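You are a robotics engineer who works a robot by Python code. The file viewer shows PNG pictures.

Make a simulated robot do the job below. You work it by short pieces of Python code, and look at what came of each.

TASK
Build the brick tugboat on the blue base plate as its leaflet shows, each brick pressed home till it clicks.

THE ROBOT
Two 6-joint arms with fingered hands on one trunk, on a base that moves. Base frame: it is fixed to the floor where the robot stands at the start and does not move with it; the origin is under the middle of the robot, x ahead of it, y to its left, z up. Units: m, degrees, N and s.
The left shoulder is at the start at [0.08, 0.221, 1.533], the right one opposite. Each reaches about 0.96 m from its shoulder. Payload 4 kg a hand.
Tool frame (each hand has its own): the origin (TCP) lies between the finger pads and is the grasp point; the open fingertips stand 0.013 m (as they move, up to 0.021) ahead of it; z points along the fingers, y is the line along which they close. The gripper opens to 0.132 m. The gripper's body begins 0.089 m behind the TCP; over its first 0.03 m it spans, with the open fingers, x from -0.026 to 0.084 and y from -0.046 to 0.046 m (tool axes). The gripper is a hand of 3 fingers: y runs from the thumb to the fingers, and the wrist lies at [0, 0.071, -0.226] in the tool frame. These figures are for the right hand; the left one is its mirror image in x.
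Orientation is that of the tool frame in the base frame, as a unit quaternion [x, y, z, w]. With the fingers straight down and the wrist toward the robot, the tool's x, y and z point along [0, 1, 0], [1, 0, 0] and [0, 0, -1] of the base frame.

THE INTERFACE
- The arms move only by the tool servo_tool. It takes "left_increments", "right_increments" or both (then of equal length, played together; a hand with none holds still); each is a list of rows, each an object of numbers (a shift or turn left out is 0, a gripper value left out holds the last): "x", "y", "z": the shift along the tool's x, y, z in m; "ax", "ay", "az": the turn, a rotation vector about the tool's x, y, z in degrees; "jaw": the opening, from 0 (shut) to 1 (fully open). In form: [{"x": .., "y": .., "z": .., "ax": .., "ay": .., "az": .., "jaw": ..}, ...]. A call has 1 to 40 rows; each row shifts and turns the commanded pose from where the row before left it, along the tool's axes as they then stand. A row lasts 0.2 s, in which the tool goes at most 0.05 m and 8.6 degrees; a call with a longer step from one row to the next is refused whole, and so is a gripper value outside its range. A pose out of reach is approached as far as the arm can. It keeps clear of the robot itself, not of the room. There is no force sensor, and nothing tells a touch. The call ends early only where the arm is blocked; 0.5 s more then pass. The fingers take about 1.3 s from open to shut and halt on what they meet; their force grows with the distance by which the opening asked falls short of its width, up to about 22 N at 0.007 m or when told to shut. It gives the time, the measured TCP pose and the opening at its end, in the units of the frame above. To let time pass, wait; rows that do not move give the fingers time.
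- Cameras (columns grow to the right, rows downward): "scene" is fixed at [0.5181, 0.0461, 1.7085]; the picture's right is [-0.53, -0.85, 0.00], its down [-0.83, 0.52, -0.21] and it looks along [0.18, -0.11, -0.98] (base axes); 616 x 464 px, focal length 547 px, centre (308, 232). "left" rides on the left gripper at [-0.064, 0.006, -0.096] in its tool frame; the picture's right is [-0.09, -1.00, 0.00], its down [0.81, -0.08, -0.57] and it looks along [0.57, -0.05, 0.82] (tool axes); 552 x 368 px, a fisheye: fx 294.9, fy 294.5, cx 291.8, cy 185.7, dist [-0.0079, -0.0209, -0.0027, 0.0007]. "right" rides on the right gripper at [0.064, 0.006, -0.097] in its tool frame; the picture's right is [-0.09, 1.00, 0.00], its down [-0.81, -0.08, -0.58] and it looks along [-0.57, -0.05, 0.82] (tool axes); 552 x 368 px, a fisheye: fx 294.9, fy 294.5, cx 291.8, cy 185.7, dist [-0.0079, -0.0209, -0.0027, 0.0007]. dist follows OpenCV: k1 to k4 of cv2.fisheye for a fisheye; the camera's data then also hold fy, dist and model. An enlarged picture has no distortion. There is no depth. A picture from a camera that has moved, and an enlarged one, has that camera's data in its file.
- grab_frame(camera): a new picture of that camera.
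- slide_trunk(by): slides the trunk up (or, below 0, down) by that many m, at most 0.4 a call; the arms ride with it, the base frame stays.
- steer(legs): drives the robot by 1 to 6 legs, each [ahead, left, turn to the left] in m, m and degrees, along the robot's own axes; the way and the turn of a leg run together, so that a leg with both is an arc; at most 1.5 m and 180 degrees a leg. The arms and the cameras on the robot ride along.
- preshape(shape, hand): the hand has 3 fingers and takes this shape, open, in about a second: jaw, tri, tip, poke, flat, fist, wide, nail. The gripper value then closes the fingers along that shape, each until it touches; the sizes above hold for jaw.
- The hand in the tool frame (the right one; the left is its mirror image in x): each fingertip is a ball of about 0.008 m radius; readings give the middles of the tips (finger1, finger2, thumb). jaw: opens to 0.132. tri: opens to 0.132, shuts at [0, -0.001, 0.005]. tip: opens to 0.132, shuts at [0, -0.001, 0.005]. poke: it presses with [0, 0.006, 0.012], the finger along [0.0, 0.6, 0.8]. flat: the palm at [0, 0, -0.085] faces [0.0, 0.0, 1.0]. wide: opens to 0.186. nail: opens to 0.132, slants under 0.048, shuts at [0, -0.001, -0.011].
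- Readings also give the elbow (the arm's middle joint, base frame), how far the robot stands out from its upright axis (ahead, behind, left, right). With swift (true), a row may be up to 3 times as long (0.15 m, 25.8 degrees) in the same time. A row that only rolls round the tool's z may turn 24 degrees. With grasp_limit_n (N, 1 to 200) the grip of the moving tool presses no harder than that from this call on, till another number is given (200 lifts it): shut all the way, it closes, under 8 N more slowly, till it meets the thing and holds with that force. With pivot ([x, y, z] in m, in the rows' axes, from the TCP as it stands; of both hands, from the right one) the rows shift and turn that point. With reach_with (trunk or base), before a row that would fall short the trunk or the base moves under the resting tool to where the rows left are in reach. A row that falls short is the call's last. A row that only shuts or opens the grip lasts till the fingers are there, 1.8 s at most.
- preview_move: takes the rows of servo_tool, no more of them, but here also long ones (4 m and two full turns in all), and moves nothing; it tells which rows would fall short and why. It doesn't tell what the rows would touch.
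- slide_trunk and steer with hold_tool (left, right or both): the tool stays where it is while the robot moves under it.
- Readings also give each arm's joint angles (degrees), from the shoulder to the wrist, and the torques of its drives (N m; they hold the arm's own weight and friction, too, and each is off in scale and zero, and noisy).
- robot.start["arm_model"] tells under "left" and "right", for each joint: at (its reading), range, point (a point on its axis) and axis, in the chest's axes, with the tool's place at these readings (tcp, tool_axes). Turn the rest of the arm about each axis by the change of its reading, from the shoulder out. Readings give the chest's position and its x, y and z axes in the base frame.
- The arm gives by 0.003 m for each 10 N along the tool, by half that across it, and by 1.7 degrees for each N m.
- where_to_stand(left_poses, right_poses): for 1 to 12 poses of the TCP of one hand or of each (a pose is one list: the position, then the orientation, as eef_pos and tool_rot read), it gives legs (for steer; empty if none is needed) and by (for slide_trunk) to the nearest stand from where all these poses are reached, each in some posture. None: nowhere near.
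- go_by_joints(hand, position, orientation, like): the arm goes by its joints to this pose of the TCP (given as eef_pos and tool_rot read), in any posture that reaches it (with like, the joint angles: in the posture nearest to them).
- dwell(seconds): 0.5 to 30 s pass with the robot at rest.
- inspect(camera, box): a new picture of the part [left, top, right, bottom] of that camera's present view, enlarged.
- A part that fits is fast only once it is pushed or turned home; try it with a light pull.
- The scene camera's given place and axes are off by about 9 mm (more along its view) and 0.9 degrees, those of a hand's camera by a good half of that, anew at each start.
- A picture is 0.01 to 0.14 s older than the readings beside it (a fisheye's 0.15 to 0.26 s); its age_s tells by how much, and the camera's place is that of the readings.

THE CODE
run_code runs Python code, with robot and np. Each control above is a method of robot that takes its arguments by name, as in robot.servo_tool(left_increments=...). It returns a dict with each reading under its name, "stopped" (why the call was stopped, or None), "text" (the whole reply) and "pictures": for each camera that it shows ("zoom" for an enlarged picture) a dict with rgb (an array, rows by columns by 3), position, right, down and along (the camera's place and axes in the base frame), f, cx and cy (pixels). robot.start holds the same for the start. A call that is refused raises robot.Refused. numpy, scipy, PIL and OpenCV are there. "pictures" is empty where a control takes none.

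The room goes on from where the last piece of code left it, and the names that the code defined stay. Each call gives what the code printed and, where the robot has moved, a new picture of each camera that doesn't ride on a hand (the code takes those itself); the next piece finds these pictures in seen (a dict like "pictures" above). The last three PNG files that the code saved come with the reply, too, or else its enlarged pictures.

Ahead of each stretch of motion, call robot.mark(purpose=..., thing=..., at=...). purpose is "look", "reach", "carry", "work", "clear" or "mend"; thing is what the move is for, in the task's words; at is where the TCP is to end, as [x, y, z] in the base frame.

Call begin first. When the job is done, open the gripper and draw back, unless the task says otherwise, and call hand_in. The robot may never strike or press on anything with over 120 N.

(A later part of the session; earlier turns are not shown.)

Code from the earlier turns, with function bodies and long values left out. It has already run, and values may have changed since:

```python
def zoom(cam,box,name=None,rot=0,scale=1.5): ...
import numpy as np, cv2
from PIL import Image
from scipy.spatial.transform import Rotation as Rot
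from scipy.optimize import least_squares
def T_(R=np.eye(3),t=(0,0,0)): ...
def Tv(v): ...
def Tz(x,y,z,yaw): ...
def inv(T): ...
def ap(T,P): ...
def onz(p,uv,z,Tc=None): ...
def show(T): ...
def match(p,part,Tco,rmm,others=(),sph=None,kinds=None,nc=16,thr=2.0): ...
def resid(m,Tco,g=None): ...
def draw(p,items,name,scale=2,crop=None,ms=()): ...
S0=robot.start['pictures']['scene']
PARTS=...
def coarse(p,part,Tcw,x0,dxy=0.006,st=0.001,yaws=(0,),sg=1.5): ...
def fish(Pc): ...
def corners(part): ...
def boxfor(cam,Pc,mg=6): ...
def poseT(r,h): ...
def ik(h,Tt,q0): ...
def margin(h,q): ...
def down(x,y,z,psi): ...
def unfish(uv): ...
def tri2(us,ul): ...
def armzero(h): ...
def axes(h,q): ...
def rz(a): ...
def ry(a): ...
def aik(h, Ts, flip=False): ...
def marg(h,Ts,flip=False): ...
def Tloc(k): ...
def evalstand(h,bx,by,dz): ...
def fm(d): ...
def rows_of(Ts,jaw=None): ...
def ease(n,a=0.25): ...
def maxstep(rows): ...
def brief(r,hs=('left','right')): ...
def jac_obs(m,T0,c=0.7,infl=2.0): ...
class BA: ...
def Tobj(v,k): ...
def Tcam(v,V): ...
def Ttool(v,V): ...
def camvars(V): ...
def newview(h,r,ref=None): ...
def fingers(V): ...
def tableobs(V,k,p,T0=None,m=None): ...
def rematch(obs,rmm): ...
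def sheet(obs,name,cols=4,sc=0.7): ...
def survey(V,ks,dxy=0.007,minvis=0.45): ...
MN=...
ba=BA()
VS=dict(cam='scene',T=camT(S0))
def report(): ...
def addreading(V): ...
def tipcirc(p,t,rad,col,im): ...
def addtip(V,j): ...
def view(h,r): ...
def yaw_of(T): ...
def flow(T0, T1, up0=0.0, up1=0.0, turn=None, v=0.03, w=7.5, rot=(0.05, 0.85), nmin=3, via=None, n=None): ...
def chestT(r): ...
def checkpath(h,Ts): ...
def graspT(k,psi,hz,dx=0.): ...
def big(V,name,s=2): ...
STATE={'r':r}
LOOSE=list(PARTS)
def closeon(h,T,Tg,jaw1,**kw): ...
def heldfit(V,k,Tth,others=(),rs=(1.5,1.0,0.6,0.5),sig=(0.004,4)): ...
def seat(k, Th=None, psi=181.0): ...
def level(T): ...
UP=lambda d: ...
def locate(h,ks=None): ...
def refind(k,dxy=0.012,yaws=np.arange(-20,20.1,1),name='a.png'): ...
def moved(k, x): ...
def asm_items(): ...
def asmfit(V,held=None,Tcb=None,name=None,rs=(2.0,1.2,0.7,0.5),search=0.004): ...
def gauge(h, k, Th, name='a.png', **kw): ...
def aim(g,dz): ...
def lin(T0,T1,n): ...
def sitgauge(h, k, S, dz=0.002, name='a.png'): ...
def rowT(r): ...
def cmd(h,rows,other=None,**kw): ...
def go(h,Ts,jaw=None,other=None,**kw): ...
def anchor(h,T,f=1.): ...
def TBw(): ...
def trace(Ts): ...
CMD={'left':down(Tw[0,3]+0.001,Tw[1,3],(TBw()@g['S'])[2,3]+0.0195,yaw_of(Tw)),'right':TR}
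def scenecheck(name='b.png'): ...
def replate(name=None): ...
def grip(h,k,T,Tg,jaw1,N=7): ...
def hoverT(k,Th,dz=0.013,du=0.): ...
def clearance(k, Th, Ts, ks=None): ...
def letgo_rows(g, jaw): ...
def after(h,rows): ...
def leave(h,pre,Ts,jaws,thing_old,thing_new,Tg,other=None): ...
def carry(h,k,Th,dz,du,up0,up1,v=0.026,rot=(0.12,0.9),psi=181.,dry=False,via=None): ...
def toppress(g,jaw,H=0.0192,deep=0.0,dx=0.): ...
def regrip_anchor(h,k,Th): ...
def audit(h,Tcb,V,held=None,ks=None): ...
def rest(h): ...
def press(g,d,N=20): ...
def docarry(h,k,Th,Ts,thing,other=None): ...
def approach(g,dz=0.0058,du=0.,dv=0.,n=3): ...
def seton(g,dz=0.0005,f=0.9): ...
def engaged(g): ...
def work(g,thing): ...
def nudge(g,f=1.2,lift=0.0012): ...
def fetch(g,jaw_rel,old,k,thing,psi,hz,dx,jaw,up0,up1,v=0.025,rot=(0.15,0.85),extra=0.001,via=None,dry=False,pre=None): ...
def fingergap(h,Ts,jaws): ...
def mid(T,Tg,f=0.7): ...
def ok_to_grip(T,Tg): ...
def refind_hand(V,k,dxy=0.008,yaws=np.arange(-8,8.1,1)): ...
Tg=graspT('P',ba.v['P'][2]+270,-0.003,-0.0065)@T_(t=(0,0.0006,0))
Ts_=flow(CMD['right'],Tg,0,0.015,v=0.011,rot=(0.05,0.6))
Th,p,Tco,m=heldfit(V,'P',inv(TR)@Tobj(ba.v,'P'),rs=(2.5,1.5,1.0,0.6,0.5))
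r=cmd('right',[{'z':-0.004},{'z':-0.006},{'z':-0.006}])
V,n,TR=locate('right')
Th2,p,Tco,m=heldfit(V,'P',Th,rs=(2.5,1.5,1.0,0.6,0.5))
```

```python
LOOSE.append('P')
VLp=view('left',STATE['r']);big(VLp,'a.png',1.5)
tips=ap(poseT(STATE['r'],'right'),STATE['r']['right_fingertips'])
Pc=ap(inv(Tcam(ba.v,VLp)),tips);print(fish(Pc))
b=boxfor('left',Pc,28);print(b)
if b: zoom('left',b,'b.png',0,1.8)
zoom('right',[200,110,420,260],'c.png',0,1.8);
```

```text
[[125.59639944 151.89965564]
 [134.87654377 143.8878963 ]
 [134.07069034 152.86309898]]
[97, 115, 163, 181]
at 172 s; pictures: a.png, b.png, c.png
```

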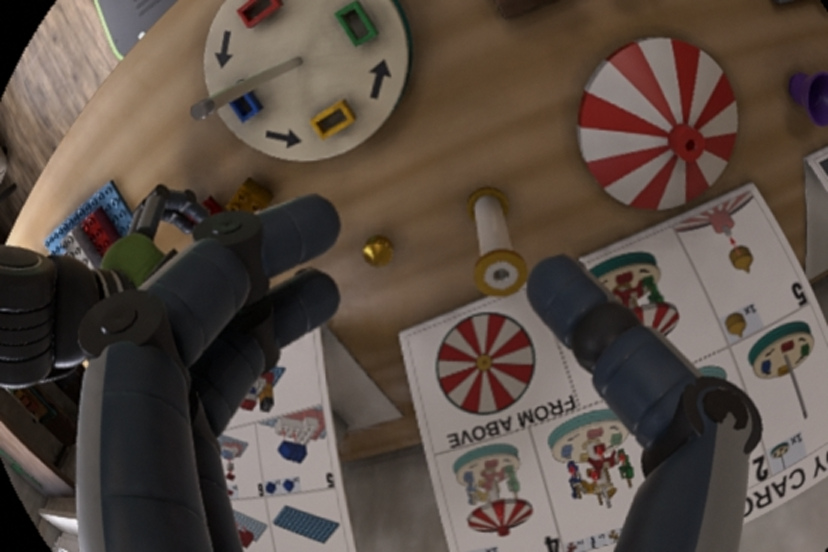

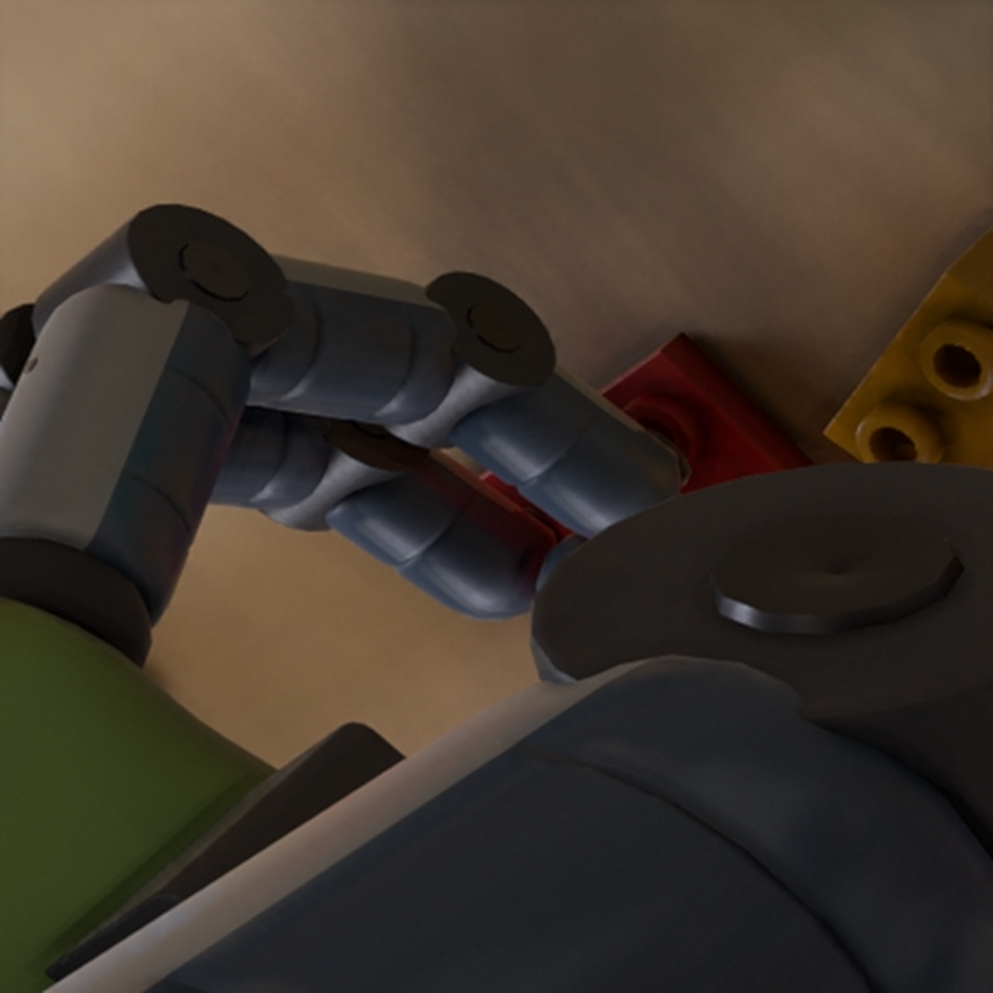

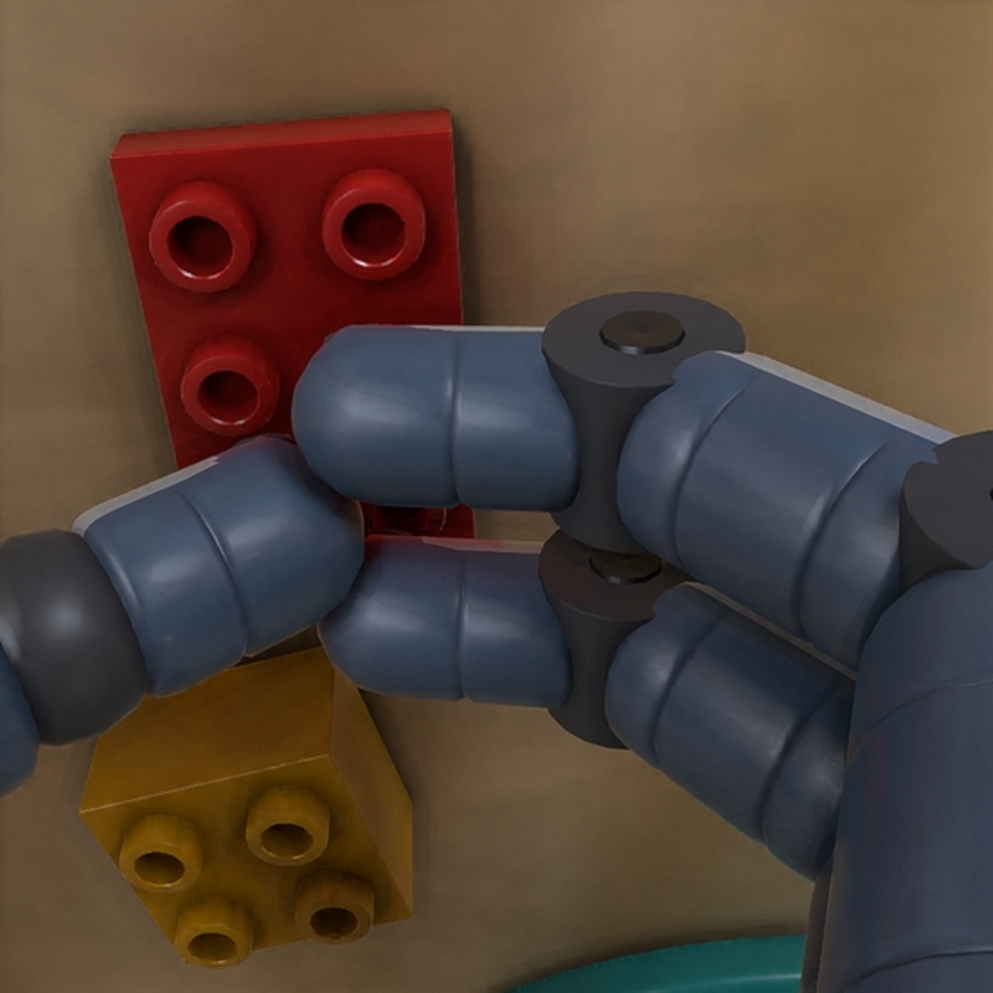

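```python
robot.mark(purpose='mend',thing='thin red 2x3 plate',at=[0.741,0.193,0.772])
r=cmd('right',[{'z':-0.008,'jaw':0.3},{'z':-0.010},{'z':-0.006}])
r=robot.preshape(shape='jaw',hand='right');STATE['r']=r;print(r['right_fingertips'],r['right_shape'])
V,n,TR=locate('right',['Y2']);refind_hand(V,'P');anchor('right',TR,0.7)
Tg=graspT('P',ba.v['P'][2]+270,0.0095,-0.0065)@T_(t=(0,0.0003,0))
Ts_=[CMD['right']]*4+flow(CMD['right'],Tg,0,0.010,v=0.007,rot=(0.05,0.6));trace(Ts_)
r=go('right',Ts_,0.285,grasp_limit_n=200);rest('right');print(r['right_fingertips'])
V,n,TR=locate('right');print('off goal',show(inv(Tg)@TR))
def tipview(V,name):
    h=V['cam'];Tct=inv(MN[h]@Tv(ba.v[h]));tips=ap(Tct,V['r'][h+'_fingertips']);uv=fish(tips);tl=[];out=[]
    for j in range(3):
        c=uv[j];p=zoom(h,[int(c[0]-36),int(c[1]-36),int(c[0]+36),int(c[1]+36)]);out.append(p)
        im=np.asarray(p['rgb']).astype(np.uint8).copy();tipcirc(p,tips[j],0.008 if j<2 else 0.009,(0,255,0),im);tl.append(im)
    Image.fromarray(np.hstack(tl)).save(name);return out
tp=tipview(V,'a.png');big(V,'b.png',2)
```

```text
t 173.2 stopped None chest [0.246, 0.0019, 1.3816] base [0.2448, 0.0014, -0.1]
right [0.7387, 0.1935, 0.797] [0.779, -0.628, 0.0, 0.001] w 0.0391 q [-49.2, 23.6, 0.0, 67.8, -26.4, -60.2, -136.4] tq [0.63, 15.59, -0.25, 6.85, -0.24, 0.24, 0.05]
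[[0.012, 0.0726, 0.0066], [-0.0123, 0.0729, 0.0068], [0.0007, -0.073, 0.0048]] jaw
tool xyz 739.01 193.37 797.18 mm  rpy 180.00 -0.08 -77.83 psi -167.83 sd [0.13 0.09 0.15 0.08 0.08 0.07] ['Y2']
P was [  0.7419   0.1871 -78.1118] now [  0.7424   0.187  -78.4173] res 0.36
   lag (tool axes, mm/deg) [-0.31 -0.31 -0.46  0.01 -0.05 -0.09]
[[0.739, 0.193, 0.797], [0.739, 0.193, 0.797], [0.739, 0.193, 0.797], [0.739, 0.193, 0.797], [0.739, 0.193, 0.797], [0.739, 0.193, 0.794], [0.74, 0.193, 0.787], [0.741, 0.193, 0.78], [0.741, 0.193, 0.773], [0.741, 0.193, 0.77]]
t 178.1 stopped None chest [0.2448, 0.0012, 1.3828] base [0.2448, 0.0014, -0.1]
right [0.7416, 0.1945, 0.7739] [0.773, -0.634, 0.0, -0.001] w 0.0387 q [-49.0, 24.8, 0.0, 61.8, -28.2, -56.3, -133.0] tq [0.09, 12.13, -0.28, 4.4, 0.07, 0.11, 0.24]
[[0.0119, 0.0268, 0.0049], [-0.0117, 0.0276, 0.0047], [0.0003, -0.0269, 0.0042]]
tool xyz 742.30 194.12 774.10 mm  rpy -179.89 0.01 -78.81 psi -168.81 sd [0.05 0.02 0.09 0.07 0.06 0.03] ['Y2', 'P']
off goal xyz -0.45 -1.60 -4.53 mm  rpy 0.11 -0.01 0.39
at 179 s; pictures: scene, a.png, b.png
```

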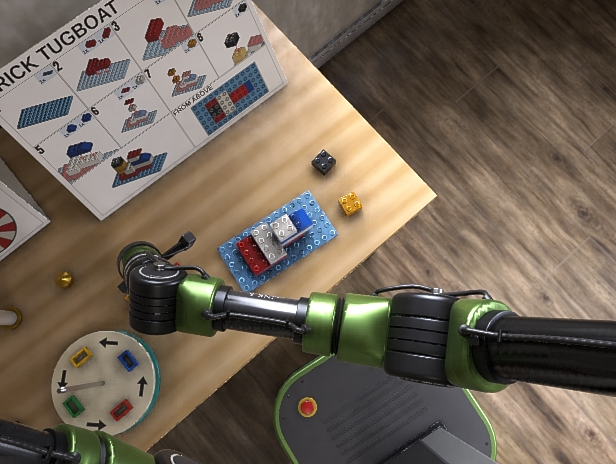

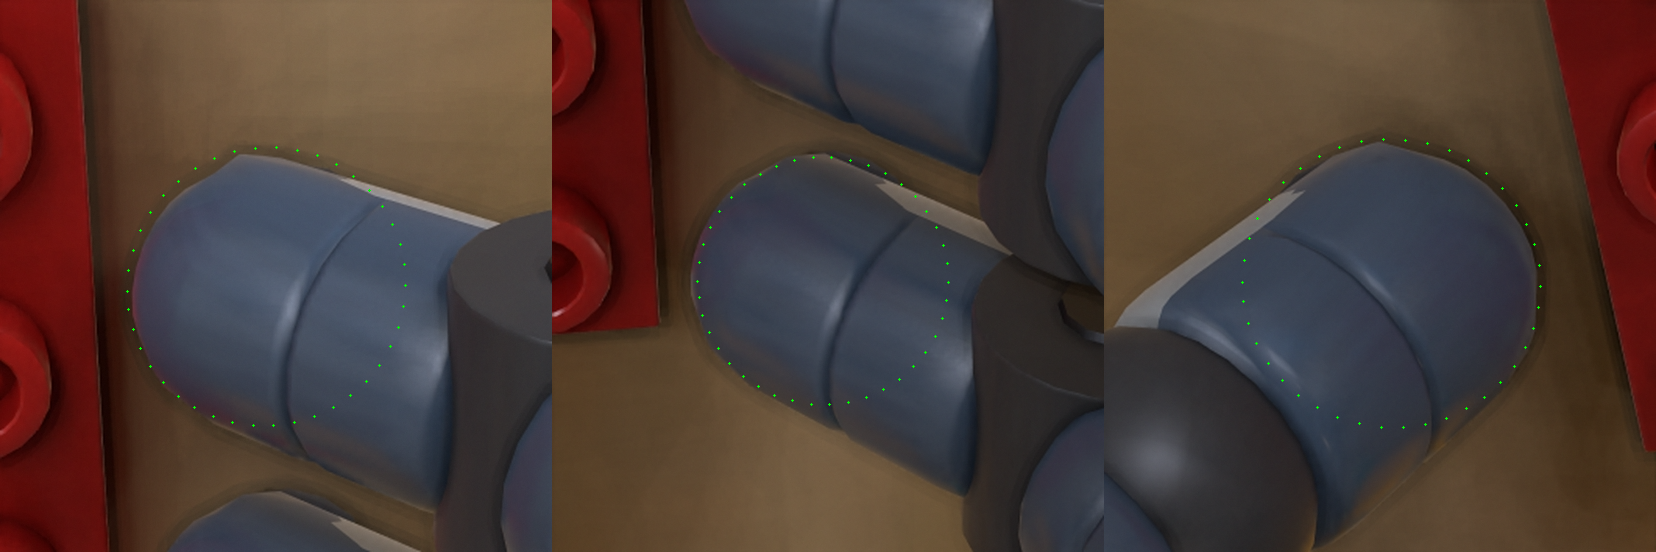

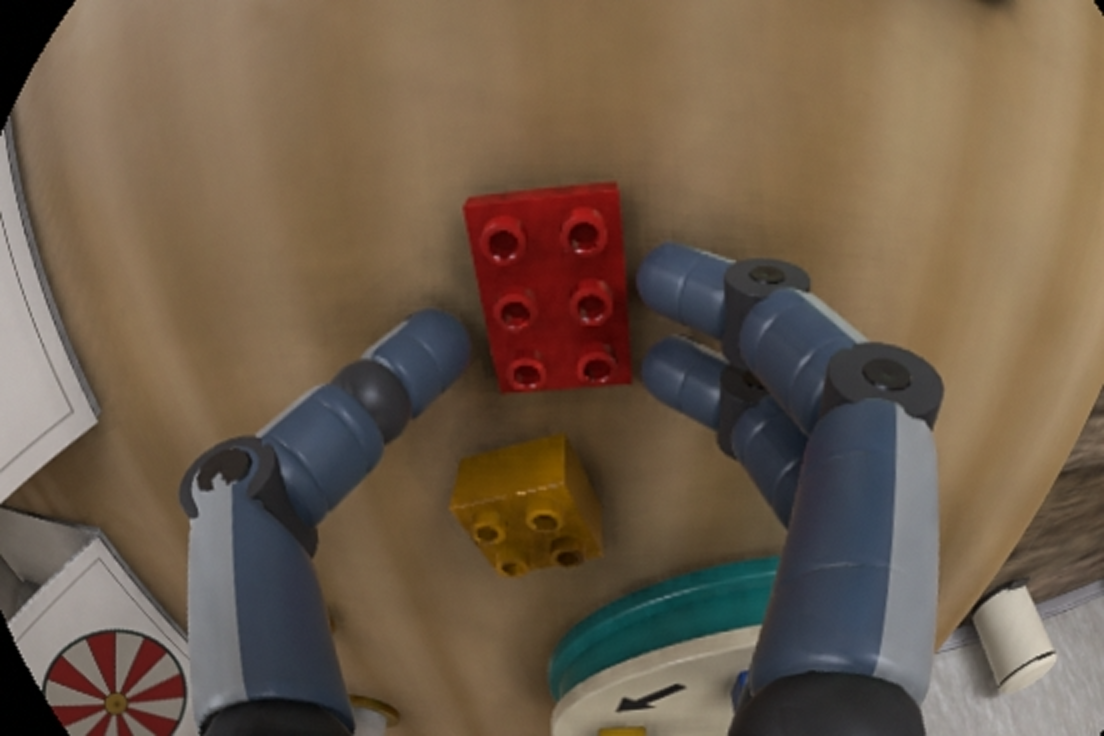

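```python
Tsc=Tcam(ba.v,VS)
p=zoom('scene',[230,270,350,380],'a.png',0,1.5)
print(STATE['r']['left_elbow'],STATE['r']['right_elbow'])
for u in((300,312),(165,440),(437,196),(350,270),(260,349)): print(u,onz(S0,u,0.760,Tsc).round(4))
def tilted(T,a,piv=(0,-0.0225,0.004)):
    return T@T_(t=piv)@T_(Rot.from_euler('x',a,degrees=True).as_matrix())@T_(t=-np.array(piv))
T0=CMD['right']
for y in(0.12,0.08,0.04):
    T1=down(0.615-0.163*(y+0.285)+0.008,y,0.772,189.3);T2=tilted(T1,11)
    Ts=flow(T0,T1,via=[(0.62,0.18,0.772)],v=0.02)+lin(T1,T2,3)[1:];checkpath('right',Ts)
    print(y,ap(T2,[0,0.022,0.005]).round(4),robot.preview_move(right_increments=rows_of(Ts))['text'][:200])
```

```text
[0.4443, 0.2786, 1.0336] [0.4468, -0.0755, 1.0609]
(300, 312) [0.5759 0.0323 0.76  ]
(165, 440) [0.518  0.3291 0.76  ]
(437, 196) [ 0.6192 -0.2839  0.76  ]
(350, 270) [ 0.5907 -0.0796  0.76  ]
(260, 349) [0.5595 0.1223 0.76  ]
right rows 16 margin 38.5 at 16 q [-68.0, -5.0, 0.0, 97.0, -46.0, -67.0, -112.0]
0.12 [0.5363 0.1166 0.7585] every row is in reach
right fingertips at the last pose, as now bent (base frame): [[0.534, 0.104, 0.758], [0.53, 0.128, 0.758], [0.584, 0.124, 0.769]]
right rows 17 margin 38.9 at 0 q [-49.0, 25.0, 0.0, 60.0, -28.0, -55.0, -133.0]
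0.08 [0.5428 0.0766 0.7585] every row is in reach
right fingertips at the last pose, as now bent (base frame): [[0.54, 0.064, 0.758], [0.537, 0.087, 0.758], [0.591, 0.084, 0.769]]
right rows 19 margin 38.9 at 0 q [-49.0, 25.0, 0.0, 60.0, -28.0, -55.0, -133.0]
0.04 [0.5493 0.0366 0.7585] every row is in reach
right fingertips at the last pose, as now bent (base frame): [[0.547, 0.024, 0.758], [0.543, 0.047, 0.758], [0.597, 0.044, 0.769]]
at 179 s; pictures: scene, a.png
```

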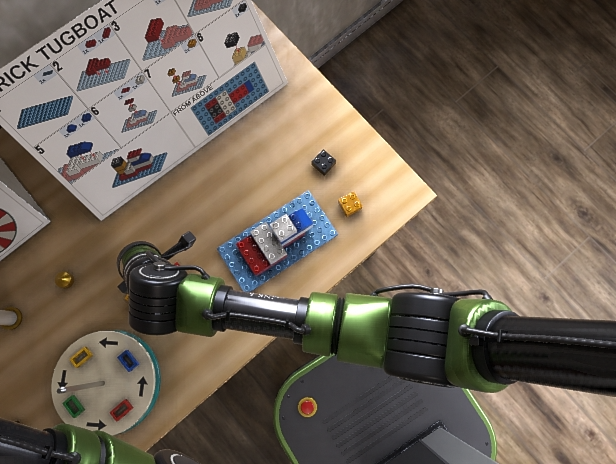

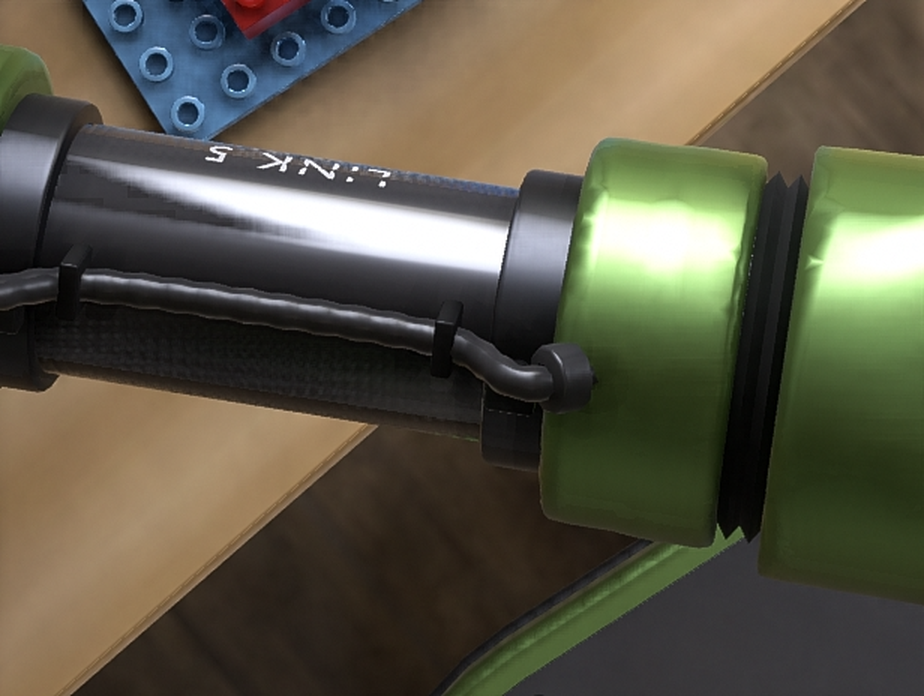

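```python
import inspect as _i
names=[n for n,v in globals().items() if callable(v) and getattr(v,'__module__',None) in ('__main__',None) and not n.startswith('_')]
r=STATE['r'];print(r['text'][:3000])
p=robot.grab_frame(camera='scene')['pictures']['scene'];Image.fromarray(np.asarray(p['rgb']).astype(np.uint8)).resize((1232,928),Image.LANCZOS).save('a.png')
p=robot.grab_frame(camera='right')['pictures']['right'];Image.fromarray(np.asarray(p['rgb']).astype(np.uint8)).resize((1104,736),Image.LANCZOS).save('b.png')
print(show(CMD['right']))
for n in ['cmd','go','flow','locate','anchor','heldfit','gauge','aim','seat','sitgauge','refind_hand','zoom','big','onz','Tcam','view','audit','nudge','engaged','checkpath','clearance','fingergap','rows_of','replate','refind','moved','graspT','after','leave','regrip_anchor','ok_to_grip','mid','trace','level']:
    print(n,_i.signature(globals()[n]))
```

```text
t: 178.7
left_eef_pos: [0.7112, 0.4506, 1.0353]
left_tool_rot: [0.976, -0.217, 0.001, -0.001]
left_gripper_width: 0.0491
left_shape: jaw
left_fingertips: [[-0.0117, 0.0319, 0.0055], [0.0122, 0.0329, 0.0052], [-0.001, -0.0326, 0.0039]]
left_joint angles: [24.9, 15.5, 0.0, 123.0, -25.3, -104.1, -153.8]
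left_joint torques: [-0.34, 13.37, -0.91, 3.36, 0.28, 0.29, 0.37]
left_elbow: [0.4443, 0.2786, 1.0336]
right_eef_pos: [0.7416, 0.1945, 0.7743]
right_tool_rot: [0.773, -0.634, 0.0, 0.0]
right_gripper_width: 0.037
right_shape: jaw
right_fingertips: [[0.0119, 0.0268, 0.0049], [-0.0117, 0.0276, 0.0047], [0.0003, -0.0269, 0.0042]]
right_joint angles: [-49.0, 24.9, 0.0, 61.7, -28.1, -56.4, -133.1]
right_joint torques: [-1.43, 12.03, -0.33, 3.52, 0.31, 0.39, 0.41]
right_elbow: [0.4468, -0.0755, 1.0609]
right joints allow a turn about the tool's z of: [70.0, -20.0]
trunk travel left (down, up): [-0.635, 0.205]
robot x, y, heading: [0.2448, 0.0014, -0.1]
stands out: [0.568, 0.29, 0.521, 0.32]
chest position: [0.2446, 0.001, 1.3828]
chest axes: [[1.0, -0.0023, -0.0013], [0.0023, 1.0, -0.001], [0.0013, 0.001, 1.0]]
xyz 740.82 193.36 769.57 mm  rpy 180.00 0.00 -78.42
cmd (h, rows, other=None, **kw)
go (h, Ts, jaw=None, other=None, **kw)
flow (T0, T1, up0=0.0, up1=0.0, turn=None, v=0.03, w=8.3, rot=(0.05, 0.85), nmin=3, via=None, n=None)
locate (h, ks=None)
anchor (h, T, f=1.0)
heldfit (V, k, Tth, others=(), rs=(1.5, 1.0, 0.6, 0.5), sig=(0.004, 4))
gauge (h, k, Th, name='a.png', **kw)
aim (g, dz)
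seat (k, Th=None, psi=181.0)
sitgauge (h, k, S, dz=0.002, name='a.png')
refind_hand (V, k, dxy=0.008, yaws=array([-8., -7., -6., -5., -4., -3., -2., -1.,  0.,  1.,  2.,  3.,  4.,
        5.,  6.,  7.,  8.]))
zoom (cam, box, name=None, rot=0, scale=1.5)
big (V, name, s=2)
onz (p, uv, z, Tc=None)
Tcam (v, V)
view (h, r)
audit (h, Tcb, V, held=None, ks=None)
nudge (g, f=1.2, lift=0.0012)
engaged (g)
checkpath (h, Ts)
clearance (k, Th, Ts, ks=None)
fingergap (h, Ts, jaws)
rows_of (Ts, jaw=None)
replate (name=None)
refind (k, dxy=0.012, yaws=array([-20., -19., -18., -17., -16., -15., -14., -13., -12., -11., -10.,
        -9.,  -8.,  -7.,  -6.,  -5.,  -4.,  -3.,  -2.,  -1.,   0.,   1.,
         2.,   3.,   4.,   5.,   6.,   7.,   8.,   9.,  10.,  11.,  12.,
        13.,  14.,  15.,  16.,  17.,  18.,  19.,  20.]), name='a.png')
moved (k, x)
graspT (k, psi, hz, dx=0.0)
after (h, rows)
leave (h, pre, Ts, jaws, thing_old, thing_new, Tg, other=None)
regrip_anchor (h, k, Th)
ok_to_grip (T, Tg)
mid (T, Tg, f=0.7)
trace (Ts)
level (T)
at 179 s; pictures: a.png, b.png
```

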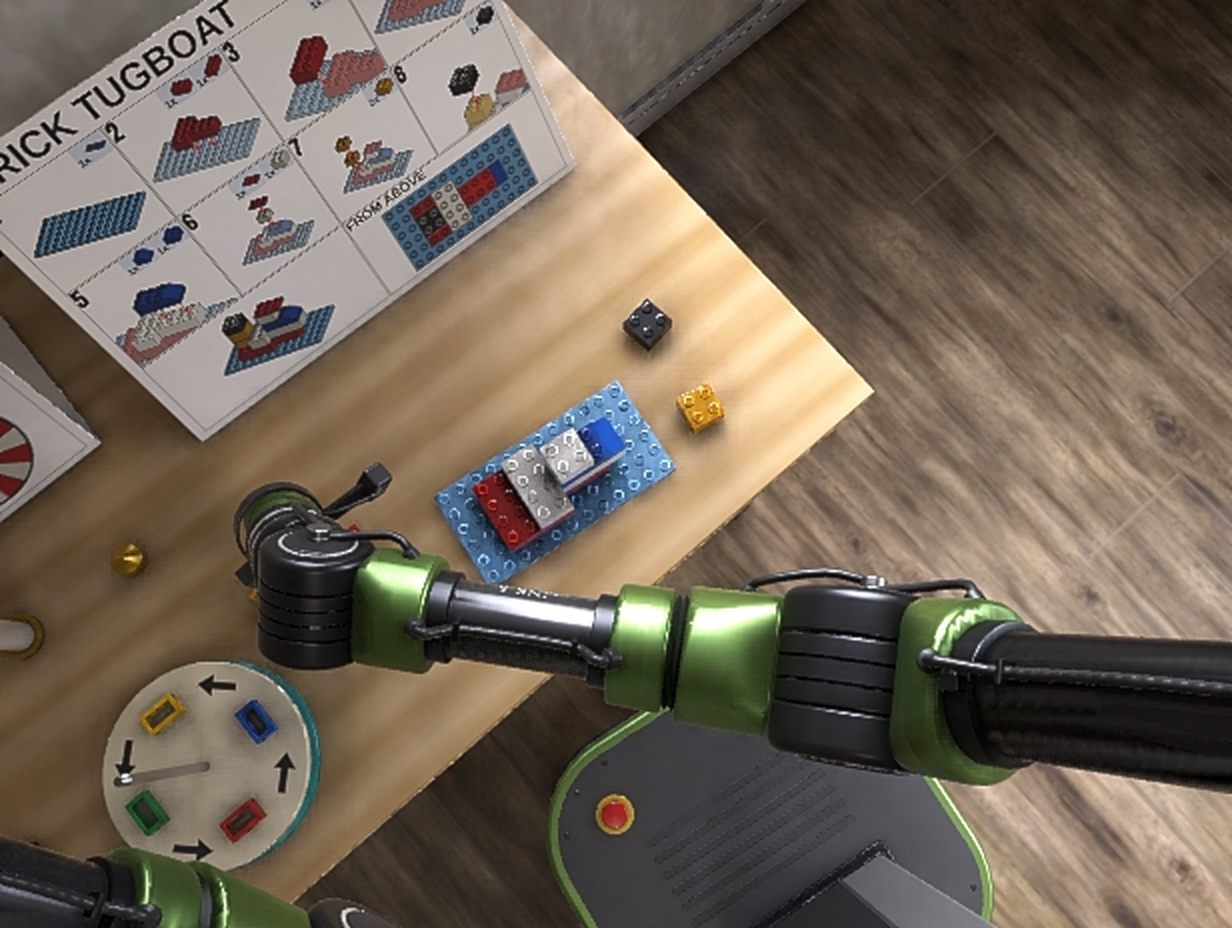

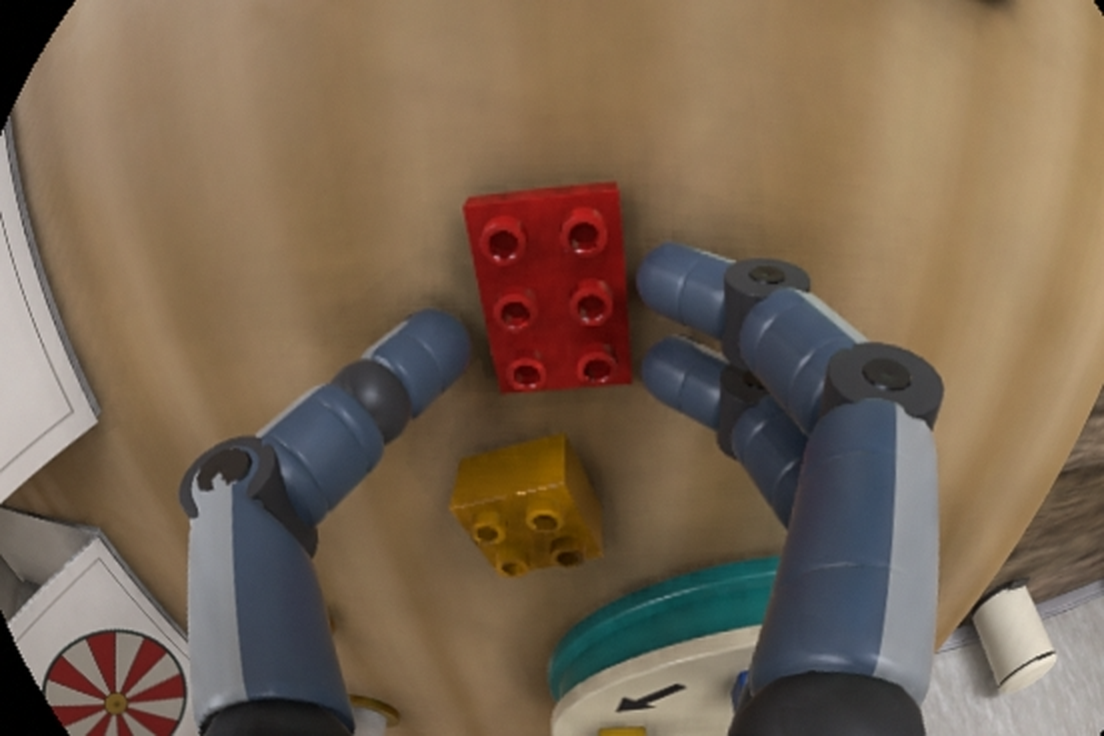

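```python
V,n,T=locate('right');print(show(T),show(CMD['right']))
print(ba.v['P'], [k for k in ba.v.keys()][:40])
Tc=Tcam(ba.v,V);print(show(Tc))
# table edge from hand camera: enlarged strip
p=zoom('right',[440,150,552,300],'a.png',0,1.5)
print({k:(v if k!='rgb' else np.asarray(v).shape) for k,v in p.items()})
print(V.keys())
```

```text
tool xyz 742.30 194.12 774.10 mm  rpy -179.89 0.01 -78.81 psi -168.81 sd [0.05 0.02 0.09 0.07 0.06 0.03] ['Y2', 'P']
xyz 742.30 194.12 774.10 mm  rpy -179.89 0.01 -78.81 xyz 740.82 193.36 769.57 mm  rpy 180.00 0.00 -78.42
[  0.74241858   0.18704905 -78.41726106] ['scene', 'left', 'right', 'zt', 'base', 'Ra', 'Rb', 'R3', 'Wa', 'Wb', 'B', 'S', 'W', 'P', 'Y1', 'Y2', 'K', 'v0', 'v1', 'v2', 'v3', 'v4', 'v5', 'v6', 'v7', 'v8', 'v9', 'v10', 'v11', 'Ra_29', 'v12', 'v13', 'v14', 'v15', 'v16', 'v17', 'v18', 'v19', 'v20', 'v21']
xyz 742.68 126.09 878.13 mm  rpy 144.76 -0.04 -173.90
{'position': array([0.747, 0.131, 0.871]), 'right': array([-0.9945, -0.1044, -0.0014]), 'down': array([-0.0864,  0.8142,  0.5742]), 'along': array([-0.0588,  0.5712, -0.8187]), 'f': 648.3, 'cx': -360.2, 'cy': 132.1, 'age_s': 0.178, 'rgb': (552, 552, 3)}
dict_keys(['cam', 'T', 'frame', 'r', 'id', 'sph'])
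at 179 s; pictures: a.png
```

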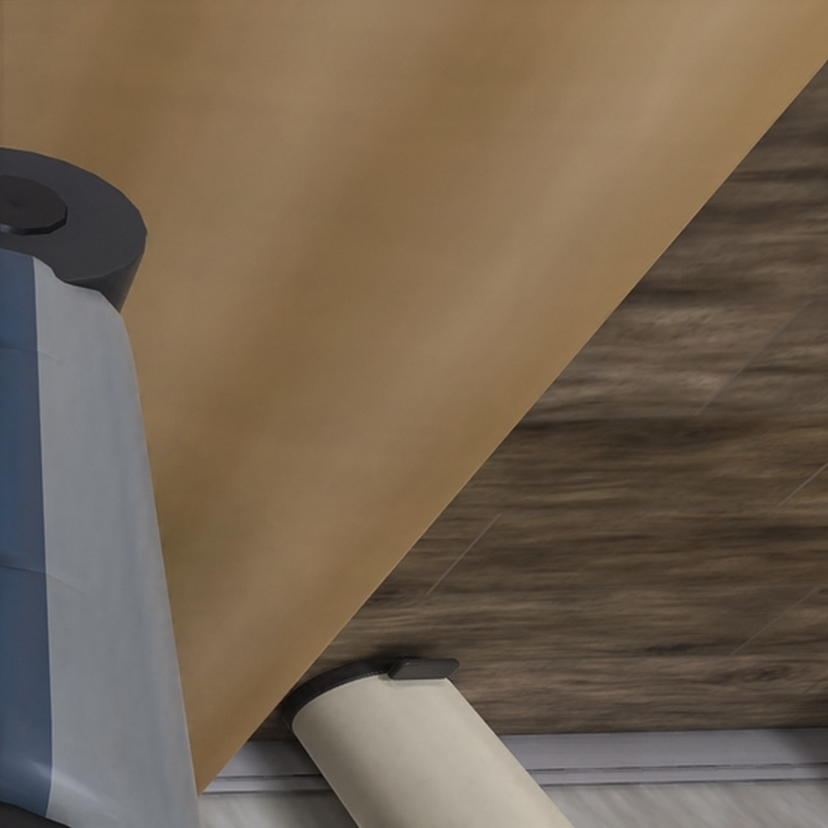

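```python
pts=[(828,60),(560,372),(400,560),(200,793)]
E=np.array([onz(p,np.array(q)/1.5,ba.v['zt'][0] if hasattr(ba.v['zt'],'__len__') else ba.v['zt'],Tc) for q in pts]);print(E.round(4),ba.v['zt'])
c=np.polyfit(E[:,1],E[:,0],1);print(c,np.degrees(np.arctan(-c[0])),np.polyval(c,[0.122,0.1,0.032,-0.08,-0.284]))
```

```text
[[0.5522 0.1667 0.7601]
 [0.5435 0.2253 0.7601]
 [0.5355 0.2779 0.7601]
 [0.5205 0.3783 0.7601]] [0.7600734]
[-0.14980791  0.57717595] 8.520001718685293 [0.55889938 0.56219516 0.57238209 0.58916058 0.61972139]
at 179 s; pictures: none, as the robot has not moved
```

```python
EDGE=c.copy();en=np.array([1,-c[0]]);en/=np.linalg.norm(en)
e0=np.array([np.polyval(c,0.10),0.10]);pc=e0+en*0.0095;et=np.array([-en[1],en[0]]);tcp=pc+et*0.0065
T0=CMD['right'].copy();T0[2,3]=0.7738
Tg=down(tcp[0],tcp[1],0.7742,188.5);print(show(Tg))
robot.mark(purpose='mend',thing='thin red plate',at=Tg[:3,3].tolist())
r=cmd('right',[{'z':-(0.7738-CMD['right'][2,3])},{'jaw':0.0}],grasp_limit_n=3);r=rest('right');print(r['right_fingertips'],r['right_gripper_width'],r['right_eef_pos'],r['right_joint torques'])
V,n,T=locate('right');print(show(T),show(CMD['right']));big(V,'a.png',2)
print(show(inv(T)@Tobj(ba.v,'P')))
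```

```text
xyz 570.63 107.84 774.20 mm  rpy 180.00 0.00 -81.50
t 179.6 stopped None chest [0.2442, 0.0015, 1.3815] base [0.2448, 0.0015, -0.1]
right [0.7415, 0.1924, 0.7751] [0.773, -0.634, 0.0, -0.001] w 0.0242 q [-49.0, 24.7, 0.0, 62.3, -28.2, -56.6, -133.0] tq [-0.1, 13.37, -0.54, 5.72, -0.2, -0.07, 0.12]
[[0.012, 0.0213, 0.005], [-0.0121, 0.0212, 0.0053], [0.0006, -0.0237, 0.0043]] 0.025 [0.7417, 0.1924, 0.7749] [-0.39, 13.44, -0.07, 4.83, -0.06, -0.15, 0.02]
tool xyz 741.17 193.64 774.78 mm  rpy -179.92 0.01 -79.99 psi -169.99 sd [0.07 0.03 0.12 0.08 0.07 0.03] ['Y2', 'P']
xyz 741.17 193.64 774.78 mm  rpy -179.92 0.01 -79.99 xyz 740.82 193.36 773.80 mm  rpy 180.00 0.00 -78.42
xyz 6.71 -0.06 14.71 mm  rpy 179.92 0.01 -1.58
at 180 s; pictures: scene, a.png
```

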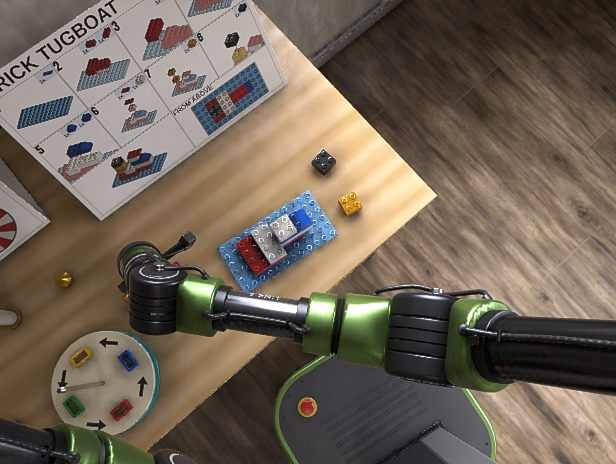

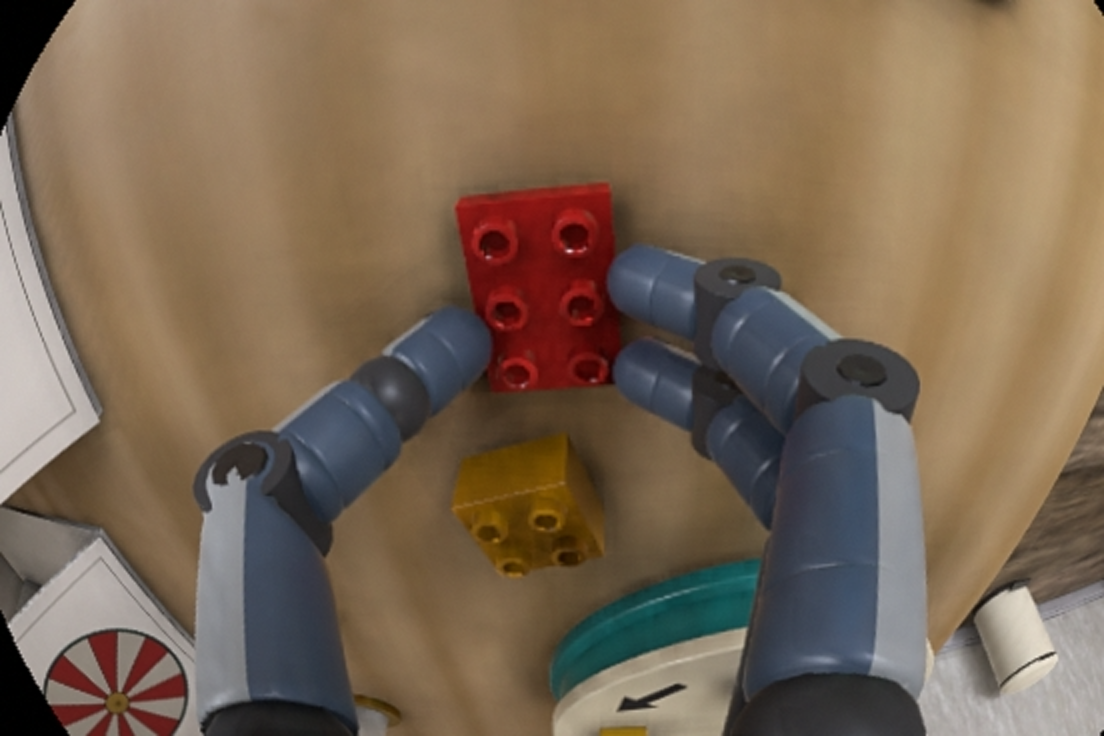

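```python
Th0=inv(T)@Tobj(ba.v,'P')
if 'P' in LOOSE: LOOSE.remove('P')
Th,p,Tco,m=heldfit(V,'P',Th0,rs=(2.5,1.5,1.0,0.6,0.5));print(show(Th))
A=CMD['right'].copy();B=Tg.copy();B[2,3]=0.7739
B[:3,3]+=B[:3,1]*(-Th[1,3]);B[2,3]=0.7739
n=12;s=np.array(ease(n));P0=A[:3,3];P2=B[:3,3];P1=np.array([0.625,0.178,0.7739])
Ts=[]
v=Rot.from_matrix(A[:3,:3].T@B[:3,:3]).as_rotvec()
for t in s:
    X=np.eye(4);X[:3,:3]=A[:3,:3]@Rot.from_rotvec(v*t).as_matrix();X[:3,3]=(1-t)**2*P0+2*t*(1-t)*P1+t*t*P2;Ts.append(X)
print(np.array([X[:3,3] for X in Ts]).round(4));checkpath('right',Ts)
cn=np.array([(x,y,0) for x in np.linspace(-.024,.024,7) for y in np.linspace(-.016,.016,5)])
cb=ap(TBw(),np.array([(-0.096,-0.048,0),(-0.096,0.048,0)]));print(cb)
print(min(np.linalg.norm(ap(X@Th,cn)[:,None,:2]-cb[None,:,:2],axis=2).min() for X in Ts))
```

```text
in hand xyz 7.01 -0.68 14.17 mm  rpy 179.73 -0.07 0.32 res 0.26 n 245 sd [0.09 0.05 0.14 0.25 0.17 0.08]
xyz 7.01 -0.68 14.17 mm  rpy 179.73 -0.07 0.32
[[0.7408 0.1934 0.7738]
 [0.734  0.1924 0.7738]
 [0.7197 0.19   0.7738]
 [0.6987 0.1855 0.7738]
 [0.6779 0.1796 0.7739]
 [0.6584 0.1725 0.7739]
 [0.6402 0.1643 0.7739]
 [0.6233 0.1549 0.7739]
 [0.6076 0.1443 0.7739]
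 [0.5932 0.1326 0.7739]
 [0.5807 0.1204 0.7739]
 [0.5733 0.1118 0.7739]
 [0.57   0.1077 0.7739]]
right rows 12 margin 38.3 at 0 q [-48.0, 25.0, 0.0, 62.0, -28.0, -56.0, -134.0]
[[0.65033586 0.09569065 0.7600734 ]
 [0.74632082 0.09739015 0.7600734 ]]
0.029689833690041703
at 180 s; pictures: 680_zoom.png
```

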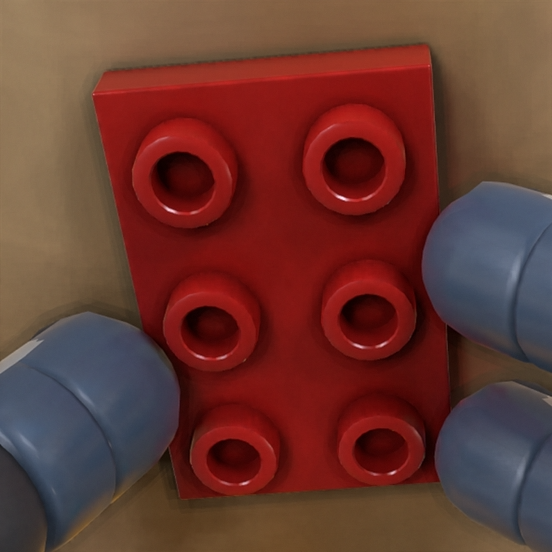

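```python
r=go('right',Ts);r=rest('right');print(r['right_fingertips'],r['right_eef_pos'],r['right_joint torques'],r['right_elbow'],r['left_elbow'])
V=view('right',r);big(V,'a.png',2)
Th1,p,Tco,m=heldfit(V,'P',Th,rs=(2.5,1.5,1.0,0.6,0.5));draw(p,[(PARTS['P'],Tco)],'b.png',1.5)
```

```text
t 182.8 stopped None chest [0.2435, 0.0014, 1.3813] base [0.2448, 0.0015, -0.1]
right [0.5705, 0.1089, 0.7758] [0.758, -0.652, 0.002, -0.004] w 0.0251 q [-61.2, -2.8, 0.0, 98.3, -32.9, -71.1, -123.5] tq [-0.92, 3.8, -0.5, 5.43, 0.07, -0.59, -0.1]
[[0.0116, 0.0199, 0.0052], [-0.0121, 0.0192, 0.0052], [0.0004, -0.023, 0.0042]] [0.5705, 0.1089, 0.7758] [0.18, 4.13, -0.12, 5.16, 0.07, -0.6, 0.04] [0.3332, -0.2019, 1.0069] [0.4472, 0.2735, 1.0335]
in hand xyz 6.55 -1.11 14.86 mm  rpy 179.30 0.02 0.16 res 0.24 n 236 sd [0.09 0.05 0.14 0.24 0.16 0.08]
at 183 s; pictures: scene, a.png, b.png
```

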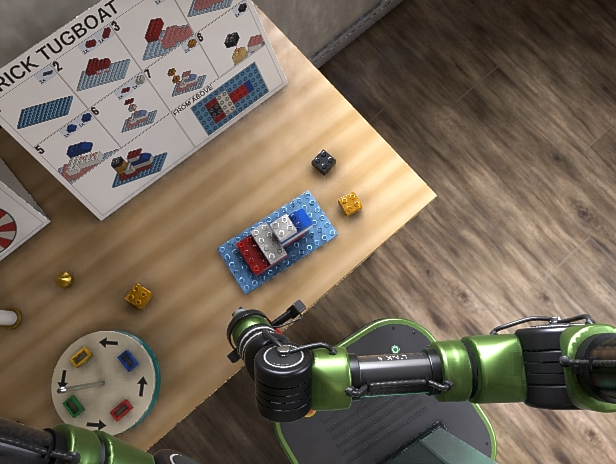

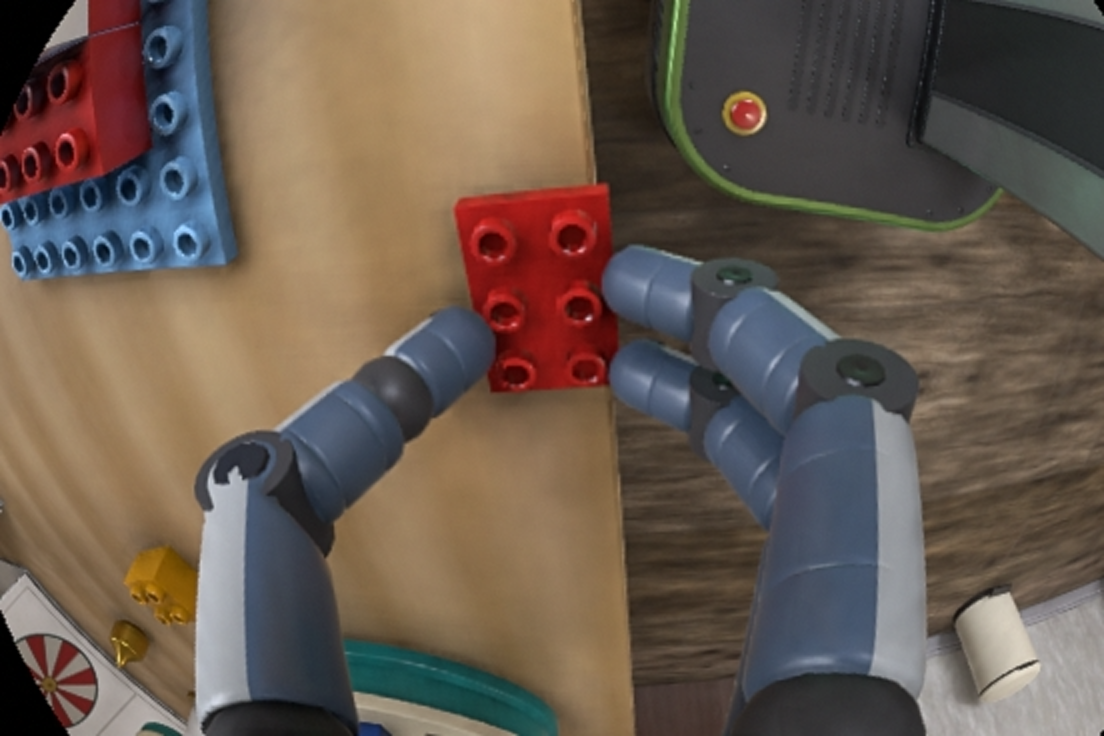

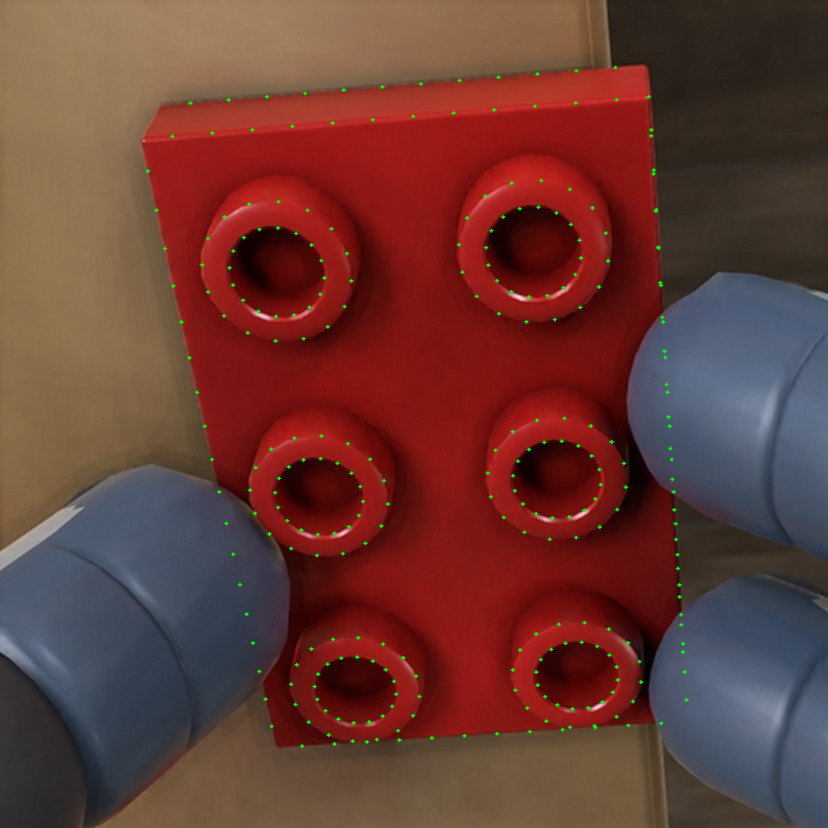

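```python
def edge_in_P(p,Tco,pts):
    # Tco: part in camera frame; intersect with the part's bottom plane
    Toc=inv(Tco);out=[]
    for q in pts:
        d=Toc[:3,:3]@np.array([(q[0]-p['cx'])/p['f'],(q[1]-p['cy'])/p['f'],1]);o=Toc[:3,3];out.append(o-d*o[2]/d[2])
    return np.array(out)
print(edge_in_P(p,Tco,np.array([(607,0),(610,66),(660,725),(667,828),(587,0),(591,66),(644,727),(650,828)])/1.5)*1000)
print(show(Tco))
V2,n,T=locate('right',['base','Rb']) 
print(show(T),show(T@Th1))
```

```text
[[ 2.79128202e+01 -1.34826044e+01  0.00000000e+00]
 [ 2.38266095e+01 -1.33698381e+01  0.00000000e+00]
 [-2.85688758e+01 -1.35196606e+01  0.00000000e+00]
 [-3.92714235e+01 -1.34828684e+01  1.38777878e-14]
 [ 2.80166437e+01 -1.22423930e+01  0.00000000e+00]
 [ 2.39268552e+01 -1.21676154e+01  0.00000000e+00]
 [-2.86670410e+01 -1.22362706e+01  0.00000000e+00]
 [-3.91613084e+01 -1.20763630e+01  0.00000000e+00]]
xyz -8.64 -18.57 132.44 mm  rpy 175.97 35.11 -96.04
tool xyz 568.30 111.18 774.93 mm  rpy -179.56 -0.01 -81.07 psi -171.07 sd [0.51 0.67 0.45 0.08 0.1  0.08] ['Rb']
xyz 568.30 111.18 774.93 mm  rpy -179.56 -0.01 -81.07 xyz 570.53 104.89 760.08 mm  rpy -0.26 -0.03 -81.23
at 183 s; pictures: 687_zoom.png
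```

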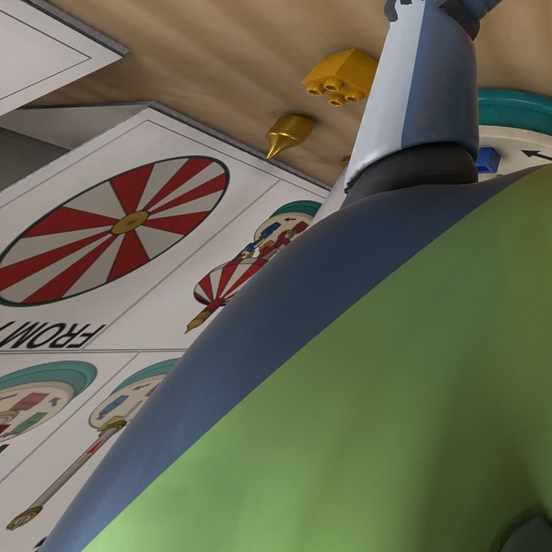

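```python
tips=r['right_fingertips'];print((ap(inv(Th1),np.array(tips))*1000).round(1))
A=CMD['right'].copy();B=A@T_(t=(0,0.0045,0))
C=tilted(B,10.,piv=(0,-0.0230,0.0042))
Ts=lin(B,C,3)
rows=rows_of([A,B],[None])+[{'jaw':0.29}]+rows_of(Ts,[None]*3)
print(rows)
print(robot.preview_move(right_increments=rows)['text'][:600])
for X in Ts: print((ap(X,np.array([[0.012,0.0275,0.0048],[0,-0.0275,0.0042],[0.012,0.022,0.005],[0,-0.023,0.0042]]))*1000).round(1).tolist())
```

```text
[[  5.1 -21.1   9.4]
 [-18.6 -20.5   9.4]
 [ -6.2  21.7  10.9]]
[{'x': 0.0, 'y': 0.0044999999999999485, 'z': 0.0, 'ax': 0.0, 'ay': 0.0, 'az': 0.0}, {'jaw': 0.29}, {'x': -1.0408340855860843e-17, 'y': 0.0001266335551606268, 'z': 0.0013525718412293886, 'ax': 3.3333333333333335, 'ay': -2.9223569771390853e-15, 'az': 4.5162545758061935e-16}, {'x': 6.938893903907228e-18, 'y': 0.00020506436952505425, 'z': 0.0013429204173480702, 'ax': 3.3333333333333335, 'ay': -3.069712257906835e-15, 'az': -1.1444553411774672e-16}, {'x': 6.938893903907228e-18, 'y': 0.0002828013109749117, 'z': 0.0013287249758660025, 'ax': 3.3333333333333313, 'ay': -3.0243618783576016e-15, 'az': -2.1121332056714832e-16}]
every row is in reach
right fingertips at the last pose, as now bent (base frame): [[0.549, 0.092, 0.761], [0.545, 0.116, 0.761], [0.588, 0.11, 0.77]]
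[[540.1, 91.1, 769.1], [592.7, 111.1, 769.7], [545.5, 91.9, 768.9], [588.2, 110.5, 769.7]]
[[540.3, 91.2, 766.2], [592.8, 111.1, 770.0], [545.7, 92.0, 766.3], [588.3, 110.5, 769.7]]
[[540.6, 91.2, 763.2], [592.7, 111.1, 770.2], [546.0, 92.0, 763.7], [588.3, 110.5, 769.7]]
[[540.9, 91.3, 760.3], [592.6, 111.1, 770.5], [546.3, 92.1, 761.1], [588.2, 110.5, 769.7]]
at 183 s; pictures: scene
```

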